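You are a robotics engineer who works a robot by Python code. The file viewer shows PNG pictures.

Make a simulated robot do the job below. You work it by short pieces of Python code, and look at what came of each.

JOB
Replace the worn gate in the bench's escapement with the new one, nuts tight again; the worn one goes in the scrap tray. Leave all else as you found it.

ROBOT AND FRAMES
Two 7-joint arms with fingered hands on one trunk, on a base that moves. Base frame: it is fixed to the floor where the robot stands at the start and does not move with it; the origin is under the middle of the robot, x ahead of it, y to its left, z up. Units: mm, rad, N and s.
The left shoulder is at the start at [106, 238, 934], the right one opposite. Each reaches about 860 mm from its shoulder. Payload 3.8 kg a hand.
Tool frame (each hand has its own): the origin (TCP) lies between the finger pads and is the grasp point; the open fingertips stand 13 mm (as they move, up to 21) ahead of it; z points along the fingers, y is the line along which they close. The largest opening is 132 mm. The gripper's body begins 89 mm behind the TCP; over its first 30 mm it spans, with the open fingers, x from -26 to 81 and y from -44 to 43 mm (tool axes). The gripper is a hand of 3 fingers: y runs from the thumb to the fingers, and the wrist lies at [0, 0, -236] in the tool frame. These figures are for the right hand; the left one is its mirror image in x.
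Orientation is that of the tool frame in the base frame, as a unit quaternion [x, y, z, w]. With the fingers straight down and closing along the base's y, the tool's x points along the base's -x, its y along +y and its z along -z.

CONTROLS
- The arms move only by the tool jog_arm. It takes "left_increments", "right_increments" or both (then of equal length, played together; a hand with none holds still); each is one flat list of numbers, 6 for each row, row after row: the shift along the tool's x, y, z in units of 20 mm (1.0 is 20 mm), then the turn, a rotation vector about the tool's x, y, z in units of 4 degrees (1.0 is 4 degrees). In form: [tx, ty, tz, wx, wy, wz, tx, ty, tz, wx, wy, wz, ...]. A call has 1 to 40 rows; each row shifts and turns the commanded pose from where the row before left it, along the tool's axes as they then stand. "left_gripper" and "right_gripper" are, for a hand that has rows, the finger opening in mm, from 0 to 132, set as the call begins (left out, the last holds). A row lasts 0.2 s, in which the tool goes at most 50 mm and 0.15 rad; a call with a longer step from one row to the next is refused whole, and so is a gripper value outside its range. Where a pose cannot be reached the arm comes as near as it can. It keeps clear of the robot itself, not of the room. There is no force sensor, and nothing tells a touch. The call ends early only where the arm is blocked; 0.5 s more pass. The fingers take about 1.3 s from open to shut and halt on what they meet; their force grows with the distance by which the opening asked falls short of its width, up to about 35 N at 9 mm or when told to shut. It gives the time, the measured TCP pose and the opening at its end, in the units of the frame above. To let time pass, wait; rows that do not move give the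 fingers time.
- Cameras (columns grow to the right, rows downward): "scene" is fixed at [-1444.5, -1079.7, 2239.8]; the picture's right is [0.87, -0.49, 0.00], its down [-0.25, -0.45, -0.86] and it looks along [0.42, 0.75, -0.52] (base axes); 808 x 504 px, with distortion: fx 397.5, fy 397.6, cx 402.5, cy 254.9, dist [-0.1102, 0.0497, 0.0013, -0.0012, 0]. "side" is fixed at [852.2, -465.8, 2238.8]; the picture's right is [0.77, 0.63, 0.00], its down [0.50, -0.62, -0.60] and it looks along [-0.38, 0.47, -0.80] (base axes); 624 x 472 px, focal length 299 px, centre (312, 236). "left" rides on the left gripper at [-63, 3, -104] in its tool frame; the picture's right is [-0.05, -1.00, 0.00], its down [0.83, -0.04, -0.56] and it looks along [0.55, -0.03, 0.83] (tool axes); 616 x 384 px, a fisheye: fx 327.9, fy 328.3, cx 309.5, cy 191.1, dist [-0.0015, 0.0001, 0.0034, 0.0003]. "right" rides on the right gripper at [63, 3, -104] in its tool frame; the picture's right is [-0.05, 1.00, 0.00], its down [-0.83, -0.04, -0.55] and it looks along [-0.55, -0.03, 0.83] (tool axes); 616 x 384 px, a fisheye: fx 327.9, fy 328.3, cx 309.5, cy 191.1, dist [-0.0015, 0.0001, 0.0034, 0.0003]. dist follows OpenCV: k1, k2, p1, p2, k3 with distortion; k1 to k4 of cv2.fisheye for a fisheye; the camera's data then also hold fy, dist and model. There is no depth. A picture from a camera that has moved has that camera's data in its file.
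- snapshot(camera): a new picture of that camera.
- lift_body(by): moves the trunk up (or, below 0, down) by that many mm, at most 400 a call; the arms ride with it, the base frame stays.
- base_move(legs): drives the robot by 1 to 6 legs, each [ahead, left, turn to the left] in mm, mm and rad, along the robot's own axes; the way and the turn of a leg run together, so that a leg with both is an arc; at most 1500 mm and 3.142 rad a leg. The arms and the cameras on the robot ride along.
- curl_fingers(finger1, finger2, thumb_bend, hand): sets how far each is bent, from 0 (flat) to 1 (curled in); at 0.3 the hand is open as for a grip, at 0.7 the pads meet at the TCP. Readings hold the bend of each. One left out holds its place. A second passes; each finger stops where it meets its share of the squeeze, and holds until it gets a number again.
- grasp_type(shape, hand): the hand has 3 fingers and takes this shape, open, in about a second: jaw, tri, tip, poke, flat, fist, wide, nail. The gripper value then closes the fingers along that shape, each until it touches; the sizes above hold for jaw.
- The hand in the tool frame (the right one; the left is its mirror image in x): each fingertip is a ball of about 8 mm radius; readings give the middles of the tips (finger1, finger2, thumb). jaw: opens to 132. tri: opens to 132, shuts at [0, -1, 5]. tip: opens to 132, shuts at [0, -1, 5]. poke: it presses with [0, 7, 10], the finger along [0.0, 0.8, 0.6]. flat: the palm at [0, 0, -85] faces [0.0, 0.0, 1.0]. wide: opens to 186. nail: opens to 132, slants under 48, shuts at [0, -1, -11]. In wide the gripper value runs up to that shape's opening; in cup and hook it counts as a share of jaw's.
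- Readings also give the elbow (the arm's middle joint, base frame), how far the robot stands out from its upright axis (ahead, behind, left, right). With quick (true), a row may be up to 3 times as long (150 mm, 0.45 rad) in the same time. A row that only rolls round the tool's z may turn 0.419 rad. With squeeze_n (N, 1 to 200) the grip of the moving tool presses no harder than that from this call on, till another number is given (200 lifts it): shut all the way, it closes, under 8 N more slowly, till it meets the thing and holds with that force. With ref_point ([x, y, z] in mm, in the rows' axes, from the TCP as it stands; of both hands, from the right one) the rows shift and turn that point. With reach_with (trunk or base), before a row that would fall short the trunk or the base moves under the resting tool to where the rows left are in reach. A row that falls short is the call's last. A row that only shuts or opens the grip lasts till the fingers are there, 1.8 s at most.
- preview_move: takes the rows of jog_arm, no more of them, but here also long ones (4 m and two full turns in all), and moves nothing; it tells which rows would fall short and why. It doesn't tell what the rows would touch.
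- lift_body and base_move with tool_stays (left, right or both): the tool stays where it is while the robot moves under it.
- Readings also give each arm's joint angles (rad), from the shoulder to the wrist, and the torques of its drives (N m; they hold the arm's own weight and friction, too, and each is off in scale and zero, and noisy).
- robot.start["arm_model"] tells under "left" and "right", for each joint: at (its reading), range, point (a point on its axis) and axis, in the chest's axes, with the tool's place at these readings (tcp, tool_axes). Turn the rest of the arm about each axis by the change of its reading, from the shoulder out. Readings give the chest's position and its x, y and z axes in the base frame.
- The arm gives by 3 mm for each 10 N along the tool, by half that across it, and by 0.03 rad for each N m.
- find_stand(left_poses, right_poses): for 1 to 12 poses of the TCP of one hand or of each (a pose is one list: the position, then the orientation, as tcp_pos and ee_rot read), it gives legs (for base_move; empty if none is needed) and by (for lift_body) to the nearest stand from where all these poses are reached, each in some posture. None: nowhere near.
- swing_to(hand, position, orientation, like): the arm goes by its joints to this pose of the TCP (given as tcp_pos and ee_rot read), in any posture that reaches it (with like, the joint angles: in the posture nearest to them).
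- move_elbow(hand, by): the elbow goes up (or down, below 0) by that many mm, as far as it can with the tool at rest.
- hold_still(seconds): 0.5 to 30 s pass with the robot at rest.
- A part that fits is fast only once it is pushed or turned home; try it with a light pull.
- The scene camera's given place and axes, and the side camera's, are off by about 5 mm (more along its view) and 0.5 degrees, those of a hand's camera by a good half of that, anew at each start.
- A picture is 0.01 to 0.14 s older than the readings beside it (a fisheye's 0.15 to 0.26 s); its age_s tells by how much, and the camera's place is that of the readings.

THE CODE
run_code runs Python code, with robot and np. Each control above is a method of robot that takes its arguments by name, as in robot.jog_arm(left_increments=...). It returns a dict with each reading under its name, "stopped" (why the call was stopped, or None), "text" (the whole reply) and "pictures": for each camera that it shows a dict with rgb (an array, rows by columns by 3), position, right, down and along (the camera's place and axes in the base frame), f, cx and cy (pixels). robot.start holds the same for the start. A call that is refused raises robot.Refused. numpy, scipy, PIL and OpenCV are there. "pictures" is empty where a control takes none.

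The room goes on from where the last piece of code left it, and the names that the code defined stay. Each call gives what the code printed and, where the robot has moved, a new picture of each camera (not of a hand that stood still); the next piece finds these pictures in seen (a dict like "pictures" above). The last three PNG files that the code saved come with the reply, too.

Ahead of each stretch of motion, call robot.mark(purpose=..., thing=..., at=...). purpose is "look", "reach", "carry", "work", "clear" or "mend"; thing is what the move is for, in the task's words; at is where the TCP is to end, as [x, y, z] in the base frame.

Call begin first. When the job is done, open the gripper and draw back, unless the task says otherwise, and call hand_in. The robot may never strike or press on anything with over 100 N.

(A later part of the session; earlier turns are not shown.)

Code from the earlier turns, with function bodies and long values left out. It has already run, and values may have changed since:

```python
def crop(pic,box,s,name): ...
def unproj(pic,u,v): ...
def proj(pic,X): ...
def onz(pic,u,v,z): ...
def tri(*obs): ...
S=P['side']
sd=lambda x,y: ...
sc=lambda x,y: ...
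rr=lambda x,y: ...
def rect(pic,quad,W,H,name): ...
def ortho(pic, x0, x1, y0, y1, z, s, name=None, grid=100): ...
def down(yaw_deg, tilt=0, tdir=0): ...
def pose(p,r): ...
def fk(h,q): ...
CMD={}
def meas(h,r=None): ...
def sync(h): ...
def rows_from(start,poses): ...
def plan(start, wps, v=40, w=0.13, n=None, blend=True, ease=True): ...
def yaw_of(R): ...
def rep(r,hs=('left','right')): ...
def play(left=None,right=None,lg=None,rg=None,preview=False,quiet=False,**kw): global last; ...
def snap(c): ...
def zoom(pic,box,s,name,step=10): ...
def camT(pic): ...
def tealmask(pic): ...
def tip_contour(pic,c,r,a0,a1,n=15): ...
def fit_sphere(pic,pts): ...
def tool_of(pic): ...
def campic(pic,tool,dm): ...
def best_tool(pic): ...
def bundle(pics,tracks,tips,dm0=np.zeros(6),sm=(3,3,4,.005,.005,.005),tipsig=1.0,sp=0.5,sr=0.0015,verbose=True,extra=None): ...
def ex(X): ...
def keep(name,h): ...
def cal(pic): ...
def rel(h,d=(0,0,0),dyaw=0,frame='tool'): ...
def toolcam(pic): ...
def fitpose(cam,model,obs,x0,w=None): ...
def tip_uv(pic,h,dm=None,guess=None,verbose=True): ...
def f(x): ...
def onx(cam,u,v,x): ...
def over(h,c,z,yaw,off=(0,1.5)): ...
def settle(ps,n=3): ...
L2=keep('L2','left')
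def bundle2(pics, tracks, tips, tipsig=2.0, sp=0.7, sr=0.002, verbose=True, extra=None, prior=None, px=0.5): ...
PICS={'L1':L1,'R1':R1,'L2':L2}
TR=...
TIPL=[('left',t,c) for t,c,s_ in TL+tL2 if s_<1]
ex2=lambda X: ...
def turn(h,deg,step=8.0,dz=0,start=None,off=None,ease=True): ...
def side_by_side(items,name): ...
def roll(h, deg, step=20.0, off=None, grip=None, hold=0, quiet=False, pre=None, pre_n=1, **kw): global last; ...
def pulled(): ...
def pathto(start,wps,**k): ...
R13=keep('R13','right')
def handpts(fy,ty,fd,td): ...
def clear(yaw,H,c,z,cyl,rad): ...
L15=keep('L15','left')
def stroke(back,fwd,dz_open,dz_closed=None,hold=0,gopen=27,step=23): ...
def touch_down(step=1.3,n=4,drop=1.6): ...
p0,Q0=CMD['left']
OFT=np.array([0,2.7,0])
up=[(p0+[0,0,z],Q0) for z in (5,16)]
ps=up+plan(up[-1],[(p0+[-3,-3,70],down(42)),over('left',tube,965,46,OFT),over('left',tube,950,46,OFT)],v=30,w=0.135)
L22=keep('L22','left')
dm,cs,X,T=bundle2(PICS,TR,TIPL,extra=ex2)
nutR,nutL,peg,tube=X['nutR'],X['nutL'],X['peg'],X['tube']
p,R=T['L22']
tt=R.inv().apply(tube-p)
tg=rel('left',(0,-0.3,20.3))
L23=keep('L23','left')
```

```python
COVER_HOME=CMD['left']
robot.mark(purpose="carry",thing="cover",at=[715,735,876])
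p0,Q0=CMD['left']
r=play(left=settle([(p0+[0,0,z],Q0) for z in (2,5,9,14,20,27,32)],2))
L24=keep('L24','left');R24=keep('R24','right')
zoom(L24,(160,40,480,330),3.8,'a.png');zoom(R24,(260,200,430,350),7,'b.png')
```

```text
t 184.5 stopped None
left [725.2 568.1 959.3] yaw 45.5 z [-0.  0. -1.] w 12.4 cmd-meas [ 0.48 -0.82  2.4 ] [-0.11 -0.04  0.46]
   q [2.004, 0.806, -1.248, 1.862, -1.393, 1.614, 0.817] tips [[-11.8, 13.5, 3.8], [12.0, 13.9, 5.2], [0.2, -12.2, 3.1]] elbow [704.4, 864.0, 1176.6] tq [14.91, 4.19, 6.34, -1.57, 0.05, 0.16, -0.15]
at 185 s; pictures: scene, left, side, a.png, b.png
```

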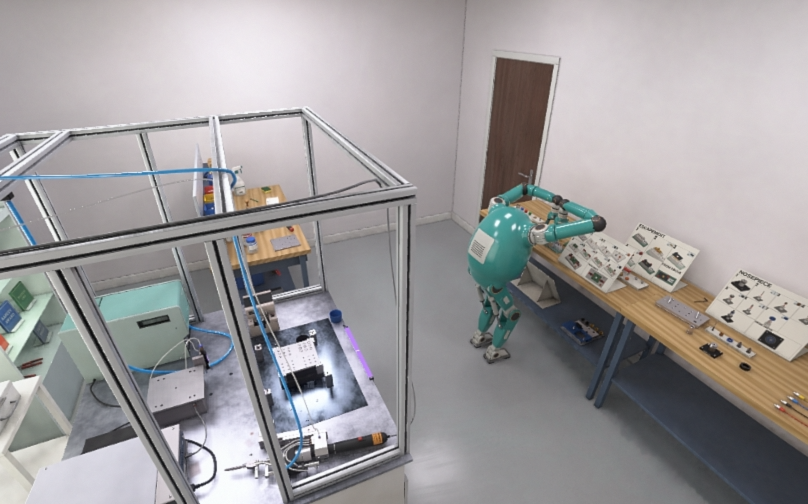

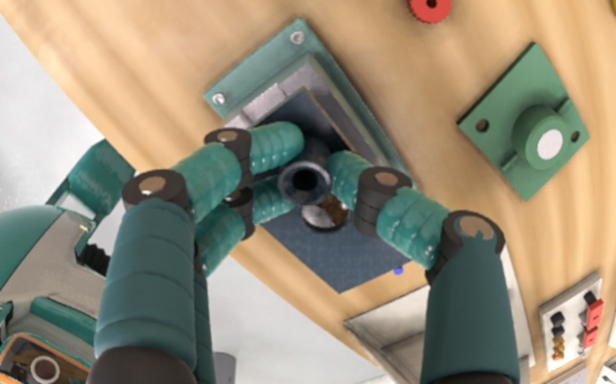

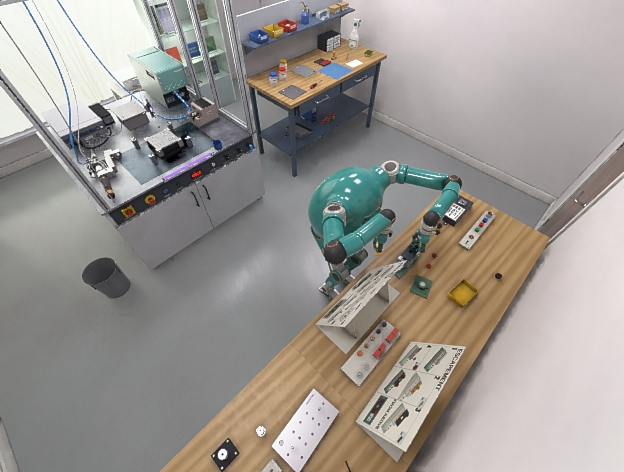

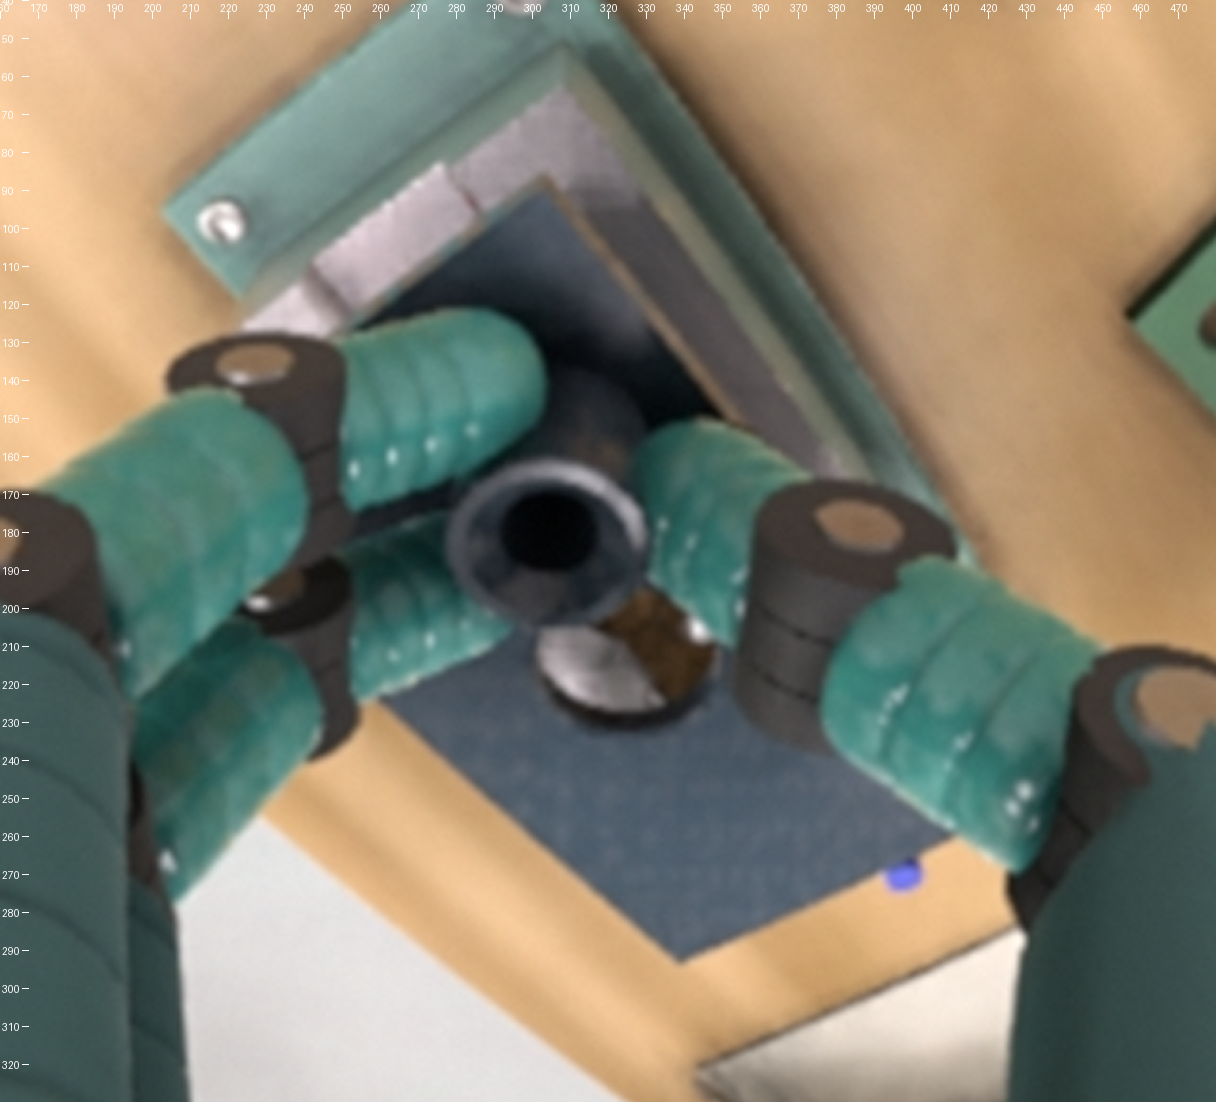

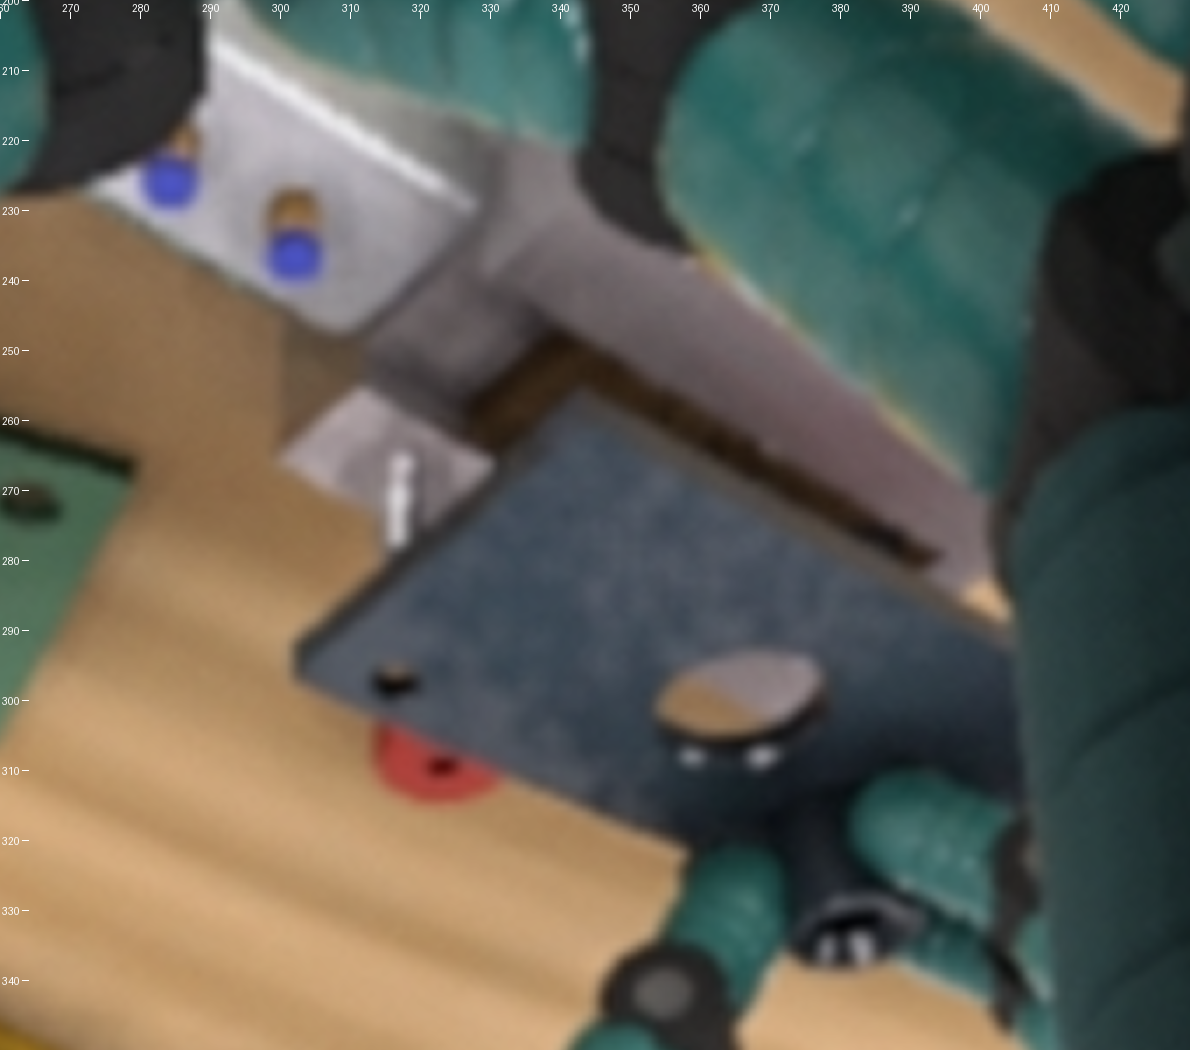

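```python
p0,Q0=CMD['left']; cs_=COVER_HOME[0]+np.array([5,172,0])
ps=plan(CMD['left'],[(p0+[2,90,3],Q0),([cs_[0],cs_[1]-5,950],Q0),([cs_[0],cs_[1],890],Q0)],v=30)
ps+=[(np.array([cs_[0],cs_[1],z]),Q0) for z in (885,882)]
r=play(left=ps)
print(touch_down(n=5))
L25=keep('L25','left');R25=keep('R25','right')
zoom(L25,(160,40,480,330),3.8,'a.png');zoom(R25,(280,210,420,330),8,'b.png')
```

```text
t 187.2 stopped None
left [732.3 740.1 882.1] yaw 45.5 z [-0.  0. -1.] w 12.4 cmd-meas [-1.62 -0.82 -0.1 ] [-0.11 -0.04  0.46]
   q [1.712, 1.29, -1.279, 2.136, -1.529, 1.459, 0.546] tips [[-11.8, 13.5, 3.8], [12.0, 13.9, 5.2], [0.2, -12.2, 3.1]] elbow [634.0, 1020.9, 1148.9] tq [11.44, 5.14, 5.86, -0.62, 0.05, 0.11, -0.12]
880.7 [732.7, 740.7, 880.2] 0.5 17.1
879.4 [732.8, 740.7, 879.7] -0.3 15.8
878.1 [733.0, 739.9, 879.6] -1.5 15.5
True
at 189 s; pictures: scene, left, side, a.png, b.png
```

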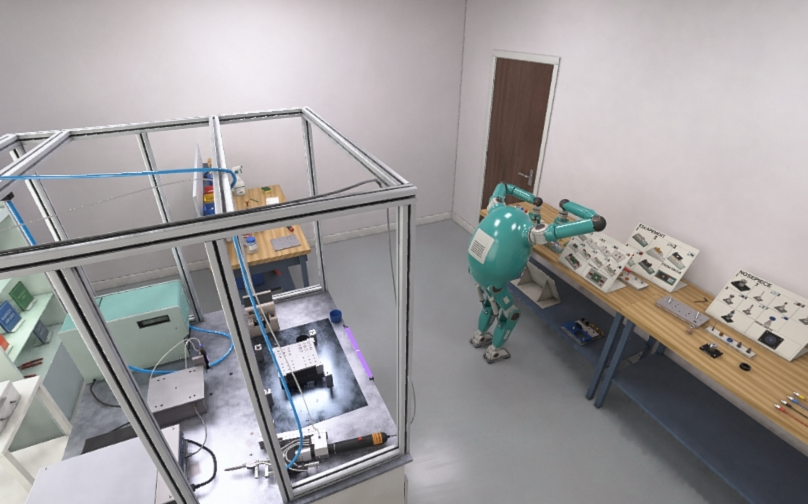

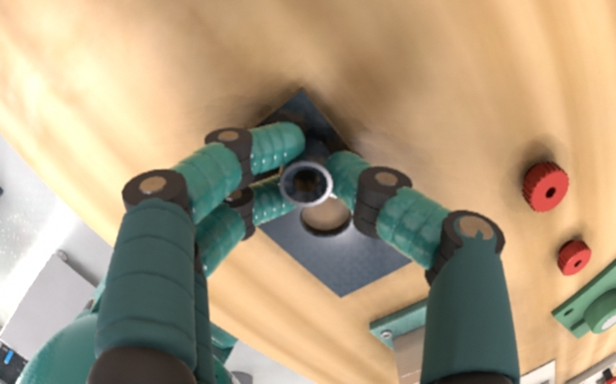

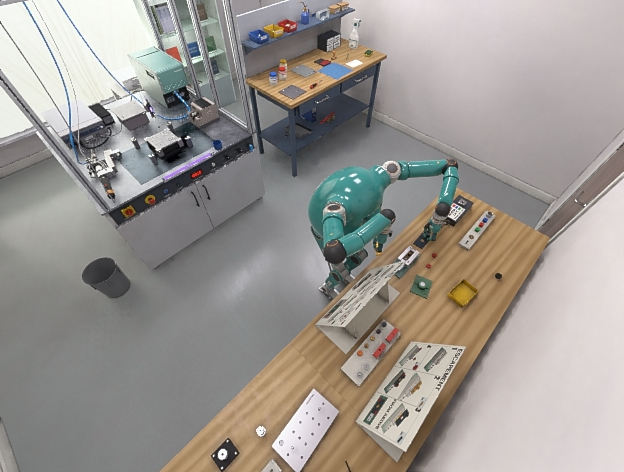

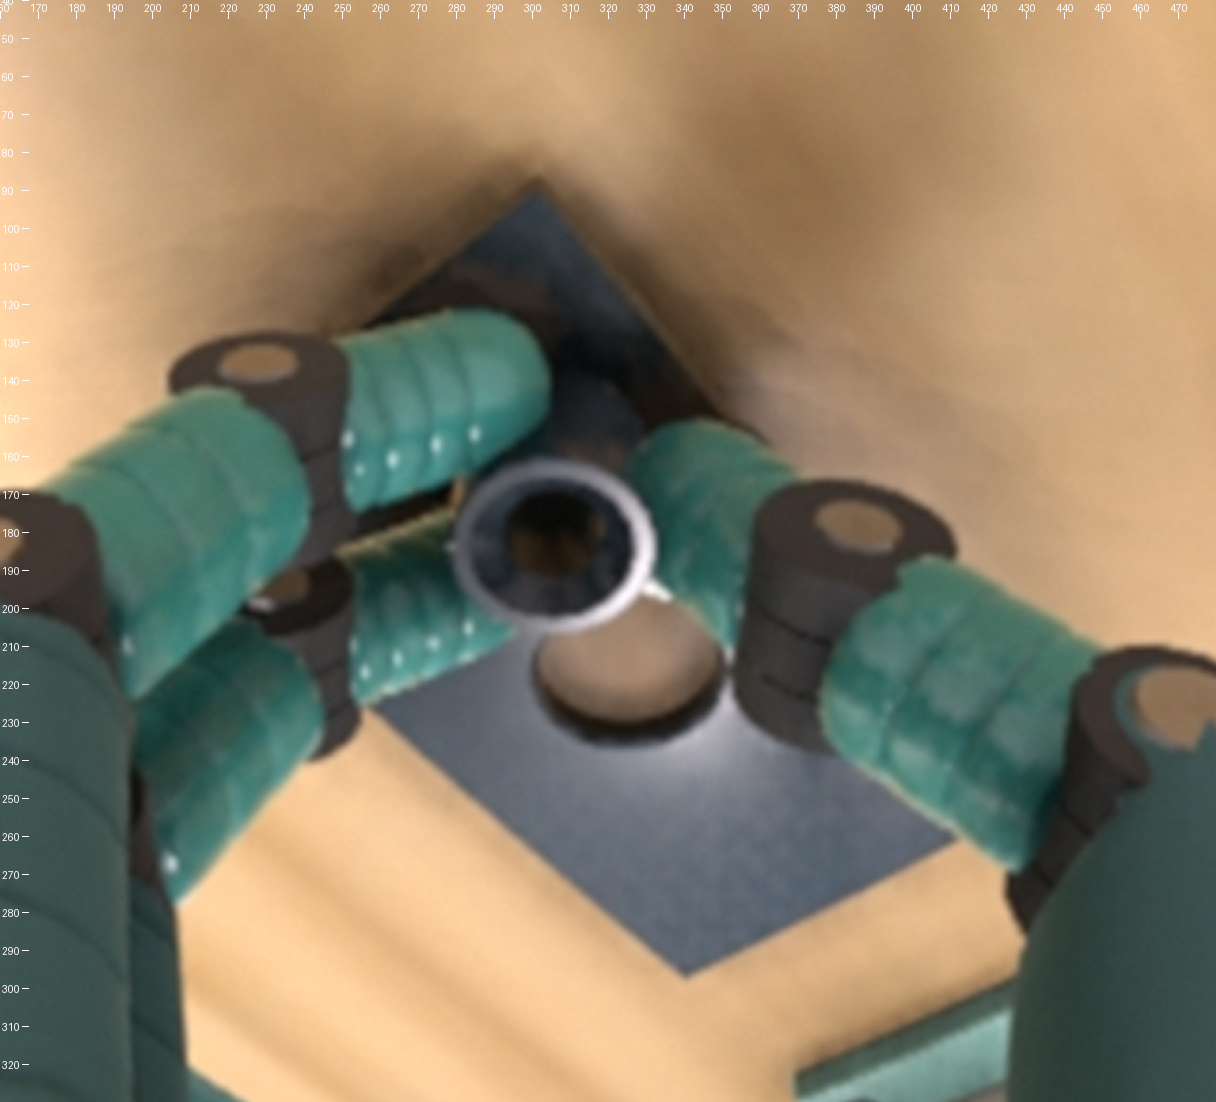

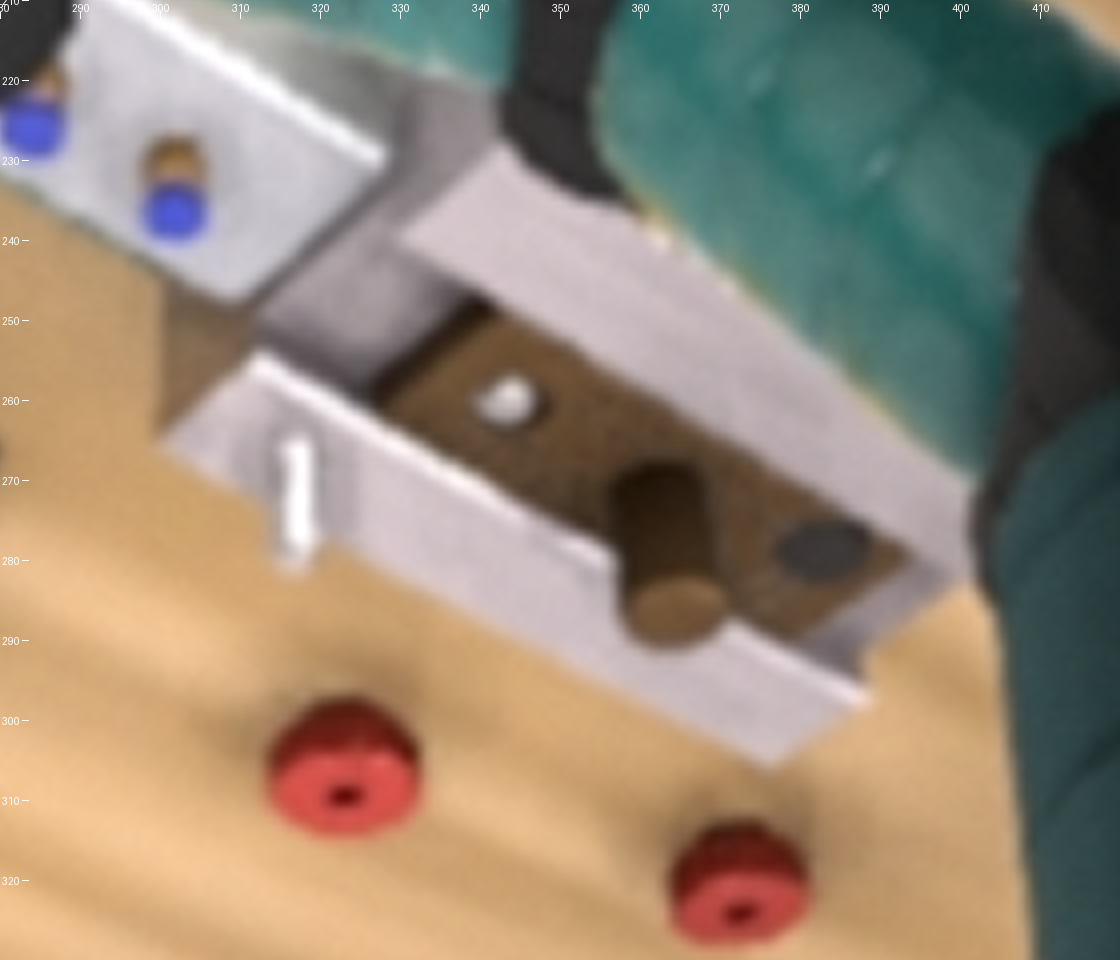

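```python
PUT_C=(CMD['left'][0]+[0,0,1.6],CMD['left'][1])
robot.mark(purpose="clear",thing="cover",at=[731,739,910])
play(left=[rel('left',(0,0,-1.0))],lg=24,quiet=True)
L26=keep('L26','left')
robot.mark(purpose="reach",thing="worn gate",at=[711,540,924])
p0,Q0=CMD['left']; OFP=np.array([0,2.6,0])
up=[(p0+[0,0,z],Q0) for z in (6,18)]
ps=up+plan(up[-1],[(p0+[-2,-10,72],down(50)),over('left',peg,970,84,OFP),over('left',peg,952,85,OFP)],v=34,w=0.135)
r=play(left=settle(ps))
L27=keep('L27','left');R27=keep('R27','right')
zoom(L27,(200,20,420,280),4.5,'a.png')
print(proj(cal(L27),[peg]))
```

```text
t 192.7 stopped None
left [711.8 542.1 951. ] yaw 84.7 z [ 0.  0. -1.] w 24.0 cmd-meas [-0.51 -1.95  1.  ] [-0.23  0.25  0.27]
   q [2.054, 0.737, -1.311, 1.848, -1.384, 1.562, 1.559] tips [[-12.9, 19.5, 5.3], [12.5, 20.2, 5.1], [0.1, -21.2, 3.6]] elbow [706.4, 838.7, 1187.6] tq [14.7, 4.21, 6.29, -1.65, 0.1, 0.18, -0.16]
[[307.37 148.27]]
at 193 s; pictures: scene, left, side, a.png
```

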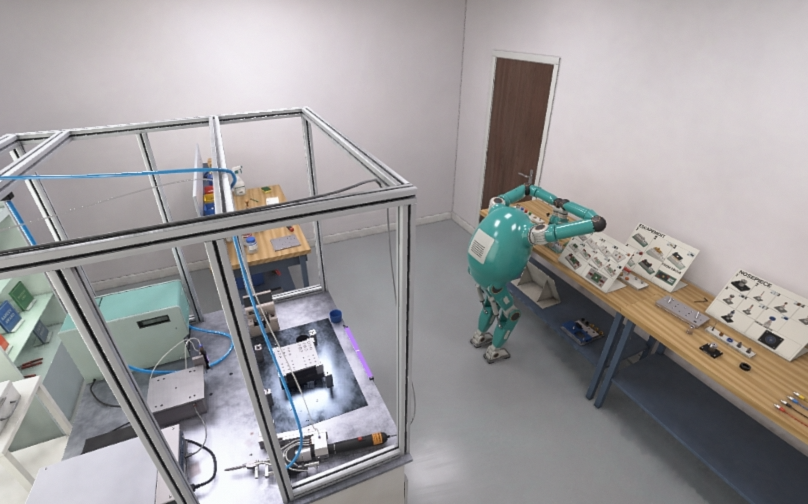

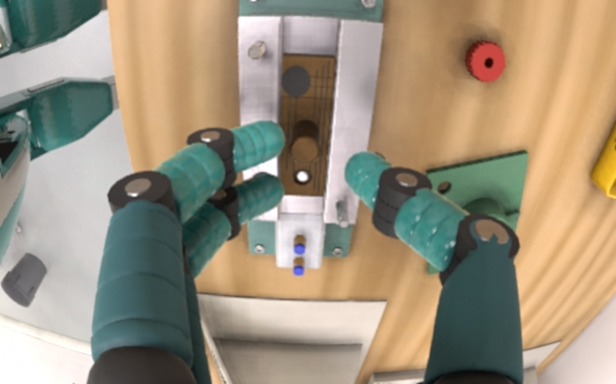

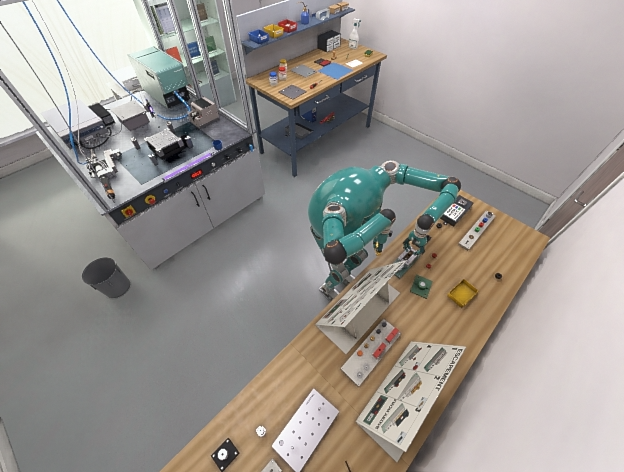

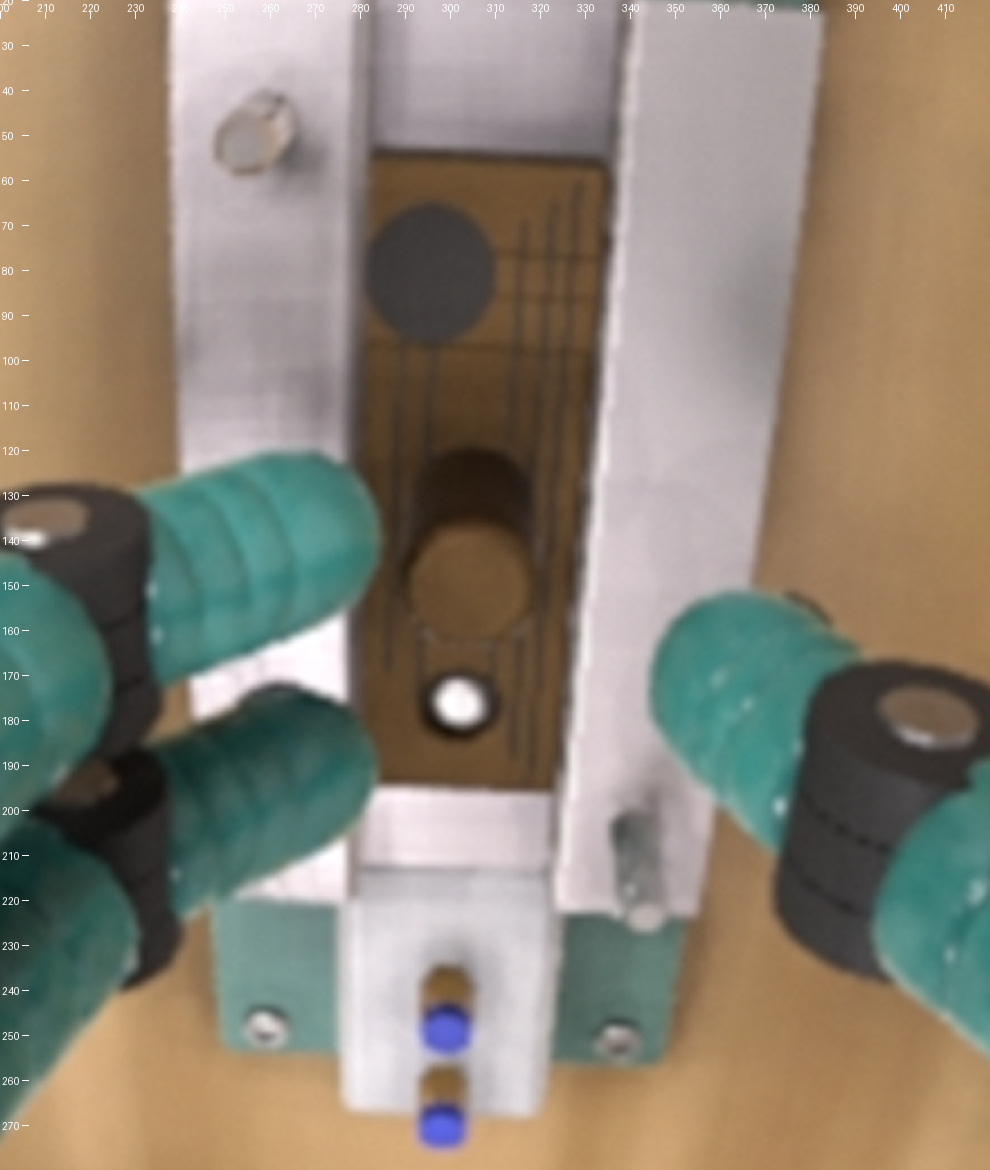

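```python
PICS.update(L27=L27,R25=R25)
TR['peg']+=[('L27',304.4,149.5),('R25',363.7,286.5)]; TR['b1']+=[('L27',298.3,270.7),('R25',284.3,226.3)];TR['b2']+=[('L27',299,249.3),('R25',301.8,236.7)]
TR['pin']=[('L27',302.1,176.6),('R25',343.5,260.3)]
TR['studR']=[('L27',343.6,223.3),('R25',316.8,280)]
TR['w1']=[('L27',355.3,223.5),('R25',299.7,265.3)]
TR['w2']=[('L27',383.3,22.5),('R25',376.5,306)]
TR['g1']=[('L27',335,57.3),('R25',378.5,290.5)]
del TR['g1']
dm,cs,X,T=bundle2(PICS,TR,TIPL,extra=ex2)
DM=dict(dm); nutR,nutL,peg,tube=X['nutR'],X['nutL'],X['peg'],X['tube']
p,R=T['L27'];tt=R.inv().apply(peg-p);print('peg in tool',tt)
ortho(cs['L27'],670,750,480,600,908.7,10,'a.png',grid=10);
```

```text
cost 36.9 n 79 {'left': (array([-0.06,  2.24, -1.45]), array([-0.03,  0.11,  0.22])), 'right': (array([-1.26, -1.12, -2.7 ]), array([-0.23, -0.27, -0.05]))}
  nutR [726.36 496.59 929.37] err 0.2
  nutL [690.56 584.11 929.4 ] err 0.3
  peg [708.47 540.3  927.31] err 0.5
  chole [708.44 540.31 913.47] err 0.7
  tube [723.13 568.93 933.02] err 0.5
  gcorner [791.73 488.21 862.76] err 0.3
  ghole [806.82 475.93 866.23] err 0.2
  b1 [699.54 443.04 908.09] err 0.4
  b2 [701.39 462.83 908.09] err 0.3
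  basecorner [675.97 617.35 867.15] err 0.0
  ccorner [674.98 489.23 913.42] err 0.2
  cc2 [742.4  591.3  913.53] err 0.1
  pin [705.79 514.34 906.86] err 0.0
  studR [726.58 496.75 925.66] err 0.2
  w1 [735.27 481.8  907.88] err 0.3
  w2 [745.11 593.29 908.74] err 0.3
 pose L1 [-0.46 -1.32 -0.23] [-0.05  0.04 -0.05]
 pose R1 [-0.46 -0.66 -0.43] [-0.03  0.04 -0.03]
 pose L2 [0.28 0.47 0.01] [ 0.02 -0.01  0.01]
 pose L3 [0.2  0.09 0.13] [-0. -0.  0.]
 pose L5 [-0.4  -0.07 -0.1 ] [-0.01 -0.    0.01]
 pose L6 [ 0.03  0.01 -0.06] [-0.02 -0.02  0.02]
 pose L15 [-0.55  0.39  0.07] [ 0.01  0.01 -0.01]
 pose L22 [0.18 0.12 0.39] [-0.06  0.02 -0.04]
 pose L27 [ 0.91  0.22 -0.44] [ 0.03 -0.01  0.04]
 pose R25 [0.26 0.74 0.65] [ 0.07 -0.06  0.01]
peg in tool [ 0.97  3.87 23.29]
at 193 s; pictures: a.png
```

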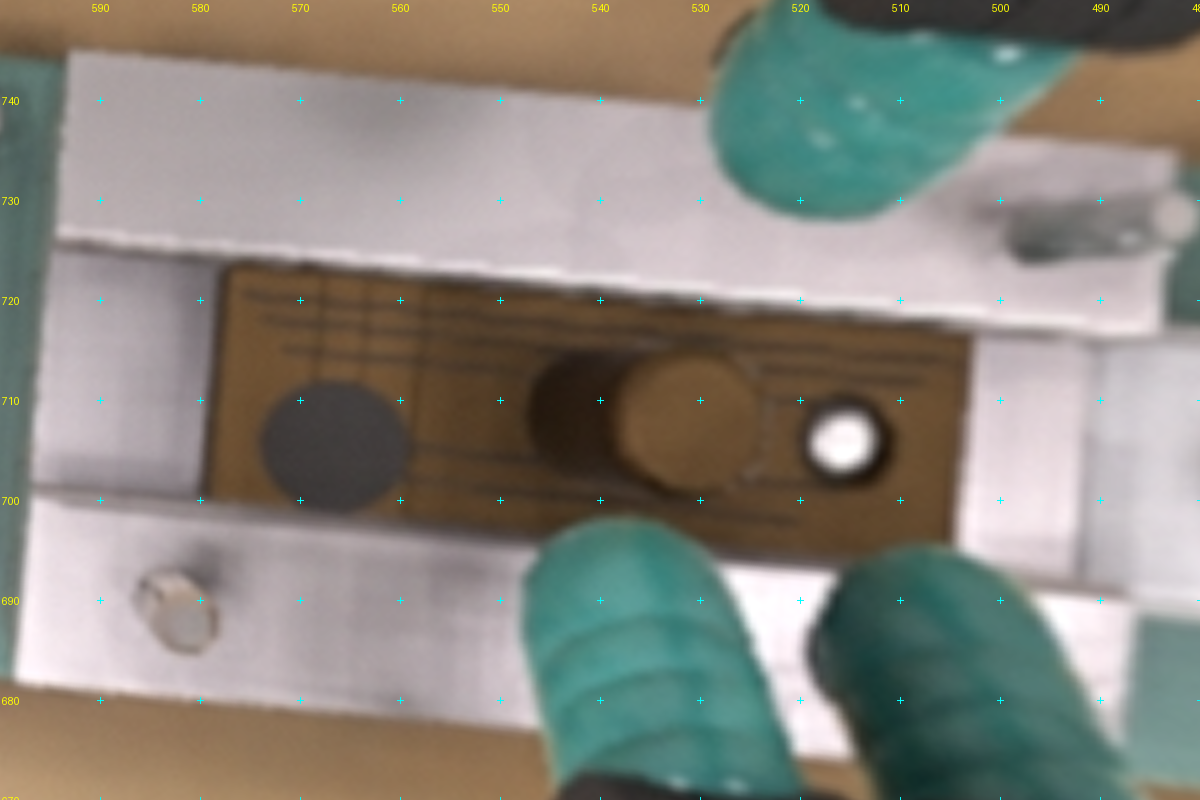

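```python
pin=X['pin'];studR=X['studR']
tg=rel('left',(0.9,1.0,25.7))
play(left=plan(CMD['left'],[rel('left',(0.9,1.0,10)),tg],v=11),quiet=True)
play(left=settle([CMD['left']],2),lg=0,squeeze_n=10)
L28=keep('L28','left')
zoom(L28,(200,20,420,280),4.5,'a.png')
```

```text
t 195.7 stopped None
left [710.7 541.3 926.1] yaw 84.7 z [ 0.  0. -1.] w 4.6 cmd-meas [-0.49 -1.96  0.2 ] [-0.23  0.25  0.27]
   q [2.016, 0.724, -1.337, 1.864, -1.433, 1.529, 1.571] tips [[-11.7, 8.8, 4.7], [11.7, 9.8, 4.7], [0.1, -11.3, 4.5]] elbow [708.4, 839.9, 1174.1] tq [14.86, 4.52, 6.51, -1.32, 0.12, 0.16, -0.14]
at 196 s; pictures: scene, left, side, a.png
```

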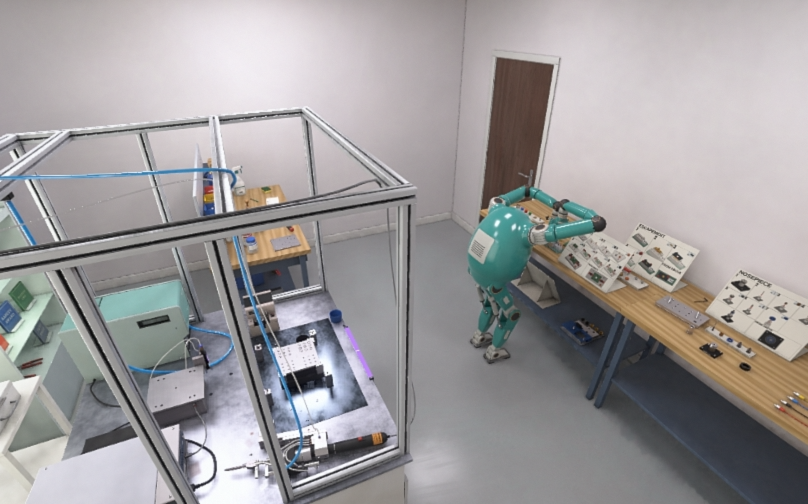

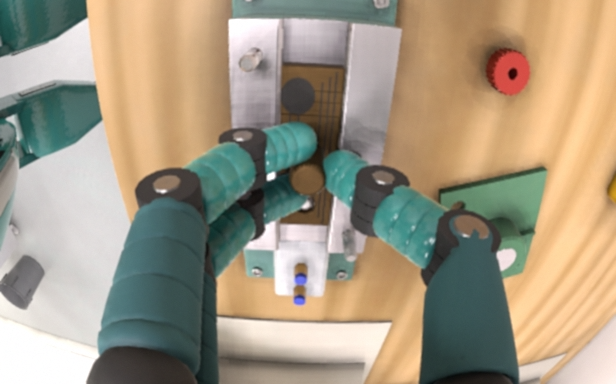

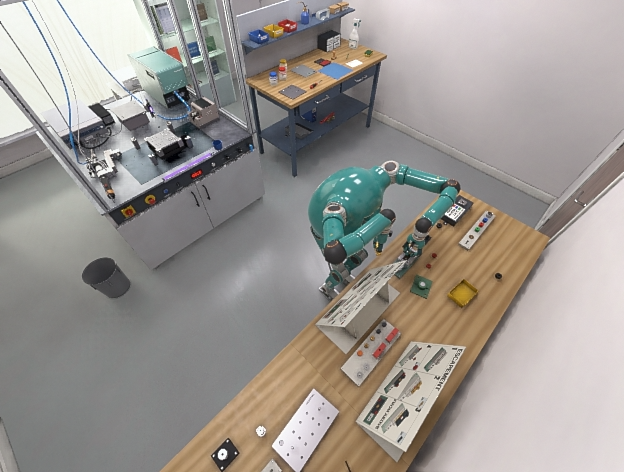

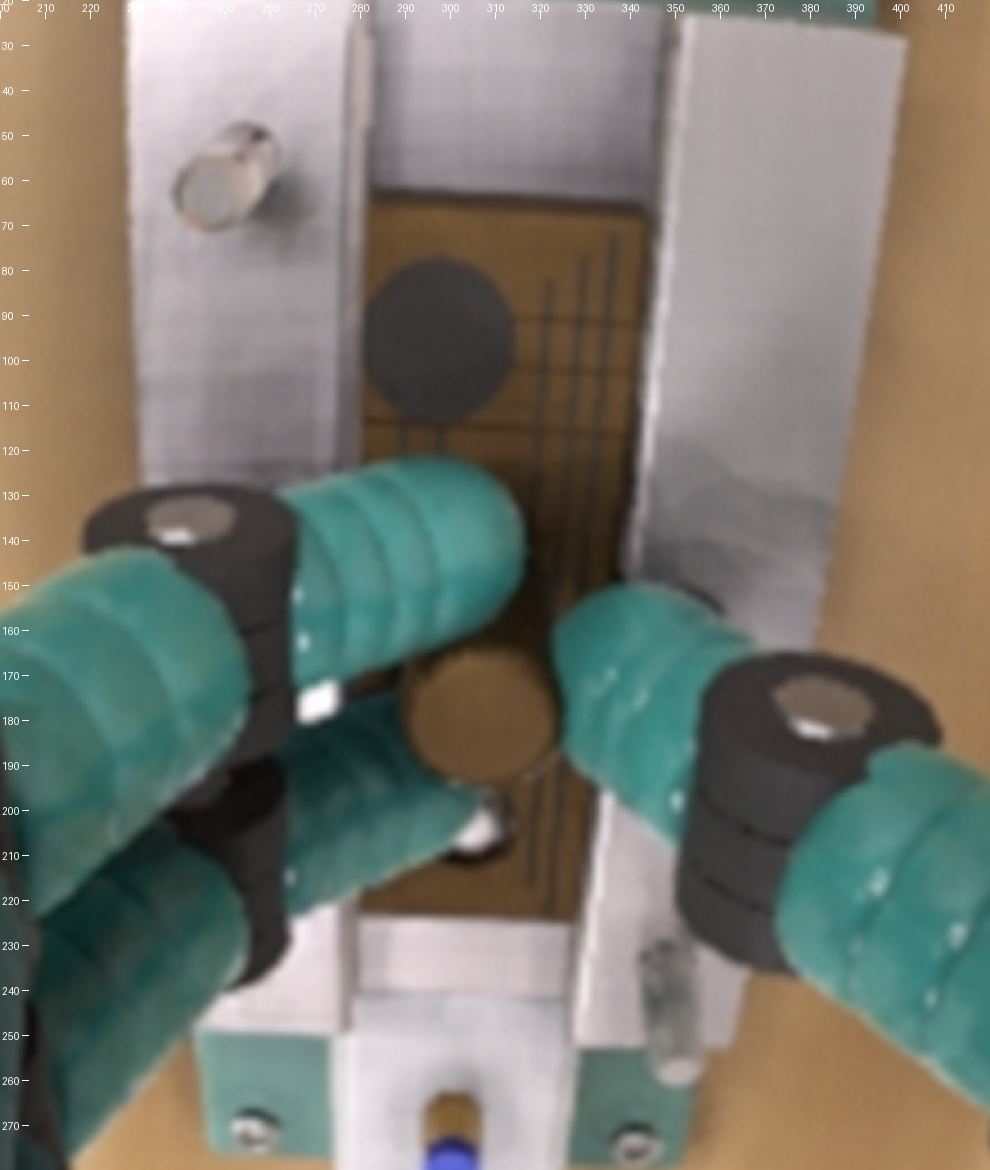

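```python
zoom(L2,(180,295,320,384),8,'a.png')
zoom(S,(440,270,490,315),18,'b.png')
print('near right bottom',onz(cs['L1'],59.5,192,859.5),onz(cal(R13),216,326,859.5))
print('near left bottom',onz(cal(R13),277,355,859.5))
for z in (885,890,895): print(z,'NR top',onz(cs['L1'],47,205.5,z),'FR top',onz(cs['L1'],26,227,z),'NL top',onz(cal(R13),276,371,z),'FL top',onz(cal(R13),246,380,z))
```

```text
near right bottom [971.11 478.37 859.5 ] [976.46 477.72 859.5 ]
near left bottom [998.87 601.44 859.5 ]
885 NR top [976.12 477.19 885.  ] FR top [1052.36  458.63  885.  ] NL top [1011.19  608.21  885.  ] FL top [1087.21  586.09  885.  ]
890 NR top [968.9 478.7 890. ] FR top [1043.6   460.53  890.  ] NL top [1001.4  603.1  890. ] FL top [1075.88  581.44  890.  ]
895 NR top [961.69 480.22 895.  ] FR top [1034.85  462.42  895.  ] NL top [991.61 597.99 895.  ] FL top [1064.54  576.78  895.  ]
at 196 s; pictures: a.png, b.png
```

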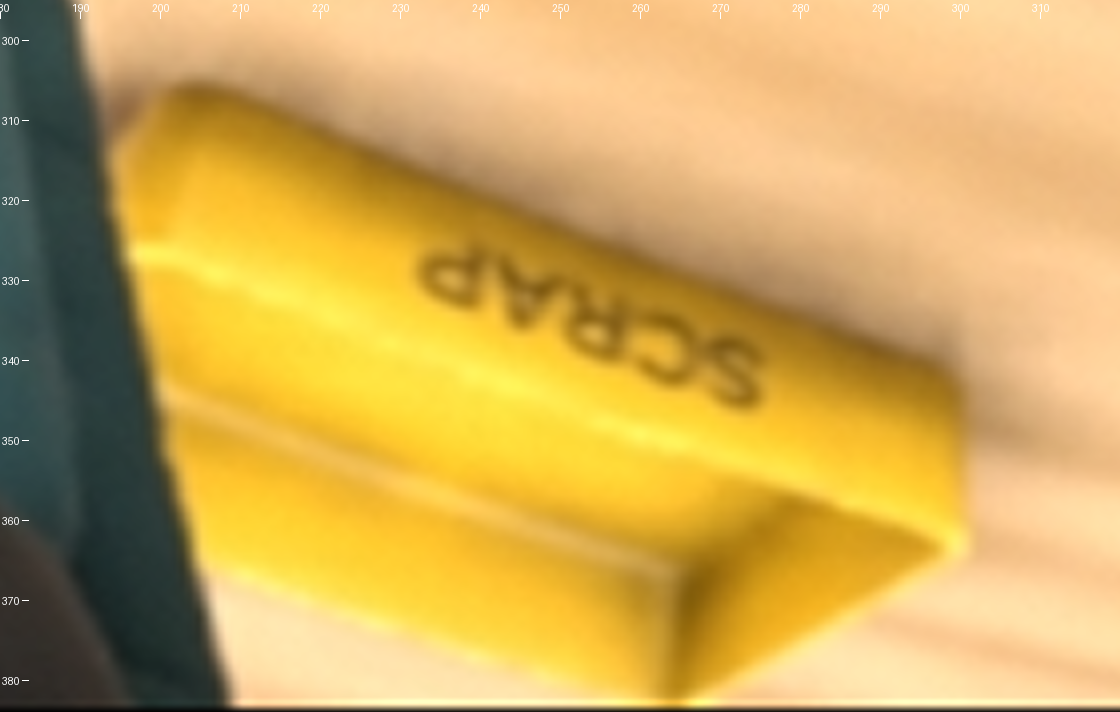

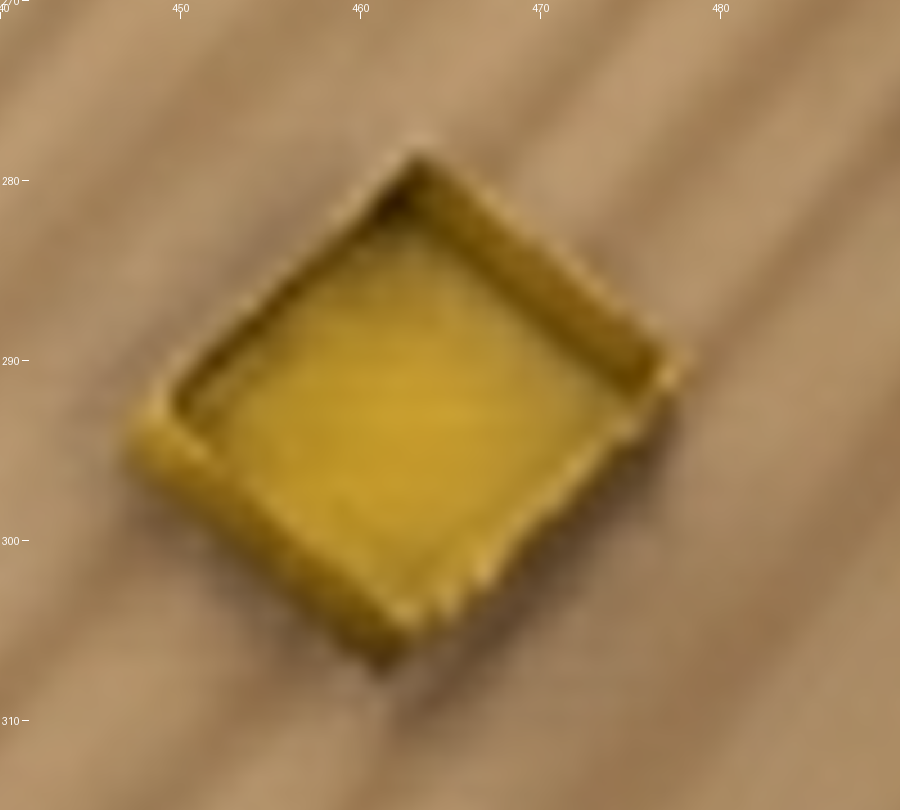

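```python
for n,ob in (('NL top',[(cs['L2'],300,363),(cal(R13),276,371)]),('NR top',[(cs['L2'],200,326.5),(cs['L1'],47,205.5)]),('FL top',[(cs['L2'],264,384),(cal(R13),246,380)])): print(n,tri(*ob))
for nm,uv in (('FL floor',(264,367)),('NR b',(205,305.5)),('NL b',(300,342))): print(nm,onz(cs['L2'],*uv,860.5))
for nm,uv in (('NL',(463.3,277.7)),('FL',(478,290.3)),('FR',(462.3,304.3)),('NR',(448.5,292.3))): print('side',nm,onz(S,*uv,872))
print('side nuts',[ (n,proj(S,x)[0]) for n,x in (('R',[818,572,874]),('L',[812,655,874]))])
def pv(h,wps,start=None):
    t=robot.preview_move(**{h+'_increments':rows_from(CMD[h],wps)})['text']; return t.split('\n')[0]
p0,Q0=CMD['left']
for tilt in (10,14,17,20,24):
    print(tilt,pv('left',plan(CMD['left'],[(p0+[0,0,40],Q0),([1024,548,940],down(77,tilt,-20)),([1024,548,887],down(77,tilt,-20))])))
pR,QR=CMD['right']
for name,ys in (('ccw',(100,167)),('cw',(-78,-193))):
    print(name,pv('right',plan(CMD['right'],[([650,470,1000],down(ys[0])),([709,540,965],down(ys[1])),([709,540,925],down(ys[1]))])))
```

```text
NL top (array([989.3, 597.6, 893.8]), [2.1, 2.1])
NR top (array([962.2, 480.6, 892.9]), [1.5, 1.5])
FL top (array([1078.2,  582.4,  888.4]), [0.5, 0.5])
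FL floor [1081.57  581.35  860.5 ]
NR b [968.53 481.06 860.5 ]
NL b [993.74 599.58 860.5 ]
side NL [977.09 620.19 872.  ]
side FL [1062.92  597.41  872.  ]
side FR [1031.68  474.64  872.  ]
side NR [952.53 493.01 872.  ]
side nuts [('R', array([430.83, 266.98])), ('L', array([436.64, 256.21]))]
10 left hand would fall short: row 10, 11 (row 10: the arm is stretched; short by 28.0 mm and 0.017 rad; no clear posture reaches the last pose from here; it does with the base 100.0 mm ahead and 0.0 to the left; it does with the tool turned by [-0.122, -0.506, 0.017] rad about the base axes; with reach_with the robot looks for a place from which the rows are in reach)
14 left hand would fall short: row 11 (row 11: the arm is stretched; short by 23.0 mm and 0.0 rad; the last pose is in reach with the trunk moved by -50.0 mm; with reach_with the robot looks for a place from which the rows are in reach)
17 every row is in reach
20 every row is in reach
24 every row is in reach
ccw right hand would fall short: row 11, 12, 13, 14, 15, 16, 17, 18 (row 11: the arm would meet the other arm; short by 5.0 mm and 0.052 rad; the last pose is in reach with the trunk moved by -200.0 mm; with reach_with the robot looks for a place from which the rows are in reach)
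cw right hand would fall short: row 19, 20, 21, 22, 23, 24, 25, 26, 27, 28, 29, 30, 31, 32 (row 19: the arm would meet the other arm; short by 5.0 mm and 0.105 rad; the last pose is in reach with the trunk moved by -200.0 mm; with reach_with the robot looks for a place from which the rows are in reach)
at 196 s; pictures: scene, side
```

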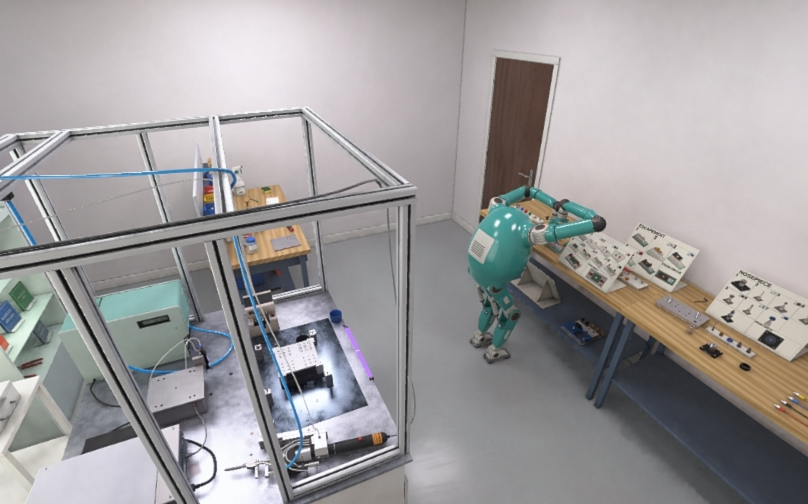

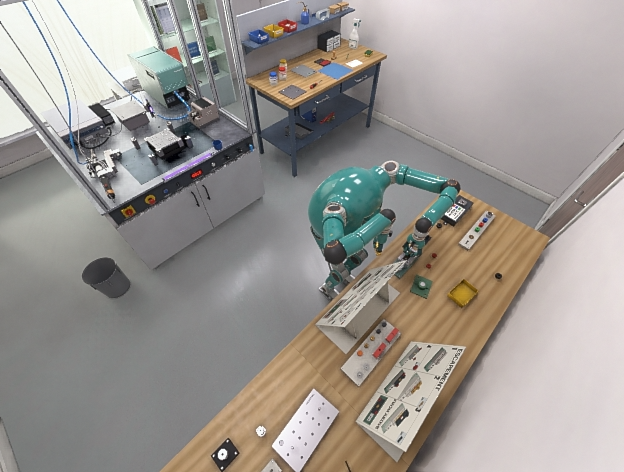

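```python
tc_=np.array([1023,531.]); ta=np.radians(77.3); ul=np.array([np.cos(ta),np.sin(ta)]); uw=np.array([np.sin(ta),-np.cos(ta)])
def wall_clear(W,r):
    a=np.abs((W[:,:2]-tc_)@ul)-59; b=np.abs((W[:,:2]-tc_)@uw)-42; inside=-np.maximum(a,b); dz=W[:,2]-892
    d=np.where(inside>0,np.where(dz>0,np.hypot(inside,dz),inside),dz); return (d-r).min()
def handpts2(fy,ty):
    out=[]
    for x,ch in ((-12,[(fy,4.5),(fy+18,-13),(fy*0.6+36,-44)]),(12,[(fy,4.5),(fy+18,-13),(fy*0.6+36,-44)]),(0,[(ty,3.8),(ty-9.5,-18),(ty*0.6-37,-44)])):
        for k in range(2):
            for f_ in np.linspace(0,1,7):
                out.append([x,ch[k][0]+f_*(ch[k+1][0]-ch[k][0]),ch[k][1]+f_*(ch[k+1][1]-ch[k][1]),(7.7+2.3*f_) if k==0 else 10+f_])
    return np.array(out)
Hopen=handpts2(15,-16.5)
gate=np.array([[a,2.6+b,c] for a in(-38.3,38.3) for b in(-12.2,12.2) for c in(17,22.5)])
for yaw in range(-120,180,15):
    best=None
    Rq=down(yaw,18,-20); zc=863.5-Rq.apply(gate)[:,2].min()
    for da in np.arange(5,30,3):
        for db in np.arange(-15,25,2):
            c=tc_+ul*da+uw*db; p=np.array([c[0],c[1],zc])
            m=min(wall_clear(p+Rq.apply(Hopen[:,:3]),Hopen[:,3]),wall_clear(p+Rq.apply(gate),0))
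            if best is None or m>best[0]: best=(m,p)
    print(yaw,'%.1f'%best[0],best[1])
```

```text
-120 5.6 [1029.64  537.71  889.88]
-105 5.0 [1031.59  537.27  888.89]
-90 7.2 [1029.64  537.71  891.73]
-75 7.1 [1021.83  539.46  894.12]
-60 7.1 [1019.25  546.2   895.87]
-45 3.8 [1019.25  546.2   896.88]
-30 2.7 [1017.93  540.34  897.07]
-15 3.4 [1017.93  540.34  897.09]
0 2.5 [1023.18  554.54  897.58]
15 2.1 [1019.88  539.9   897.22]
30 1.0 [1027.05  544.44  896.01]
45 0.7 [1032.91  543.12  894.05]
60 2.8 [1035.49  536.39  891.46]
75 4.3 [1038.76  541.8   890.49]
90 5.0 [1038.76  541.8   893.24]
105 2.8 [1031.59  537.27  895.43]
120 1.3 [1025.73  538.58  896.9 ]
135 2.5 [1025.13  554.1   897.56]
150 2.6 [1023.18  554.54  897.35]
165 3.3 [1024.5   560.39  896.95]
at 196 s; pictures: none, as the robot has not moved
```

```python
robot.mark(purpose="carry",thing="worn gate",at=[1036,542,892])
p0,Q0=CMD['left']; WORN_HOME=CMD['left']
up=[(p0+[0,0,z],Q0) for z in (2.5,7,14,25)]
Rt=down(83,20,-20)
ps=up+plan(up[-1],[(p0+[12,0,50],down(85,1,-20)),([990,546,972],down(83,17,-20)),([1030,543,935],Rt)],v=38)
play(left=ps+plan(ps[-1],[([1039,542,892],Rt)]),preview=True)
r=play(left=settle(ps))
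L29=keep('L29','left');R29=keep('R29','right')
zoom(L29,(130,0,490,300),3.4,'a.png');zoom(R29,(280,210,420,330),8,'b.png')
```

```text
every row is in reach
left fingertips at the last pose, as now bent (base frame): [[1035.0, 553.0, 883.0], [1030.0, 529.0, 884.0], [1051.0, 539.0, 892.0]]
t 199.5 stopped None
left [1028.9  542.2  932.9] yaw 81.8 z [ 0.33 -0.12 -0.94] w 3.8 cmd-meas [1.1 0.8 2.1] [-0.12  0.32  0.46]
   q [2.011, 0.4, -1.323, 0.585, -1.642, 1.278, 0.585] tips [[-11.8, 5.6, 4.5], [12.4, 8.3, 4.9], [0.1, -10.6, 3.6]] elbow [705.1, 736.9, 1145.3] tq [20.24, 6.27, 3.69, -0.67, -0.08, -0.3, -0.13]
at 199 s; pictures: scene, left, side, a.png, b.png
```

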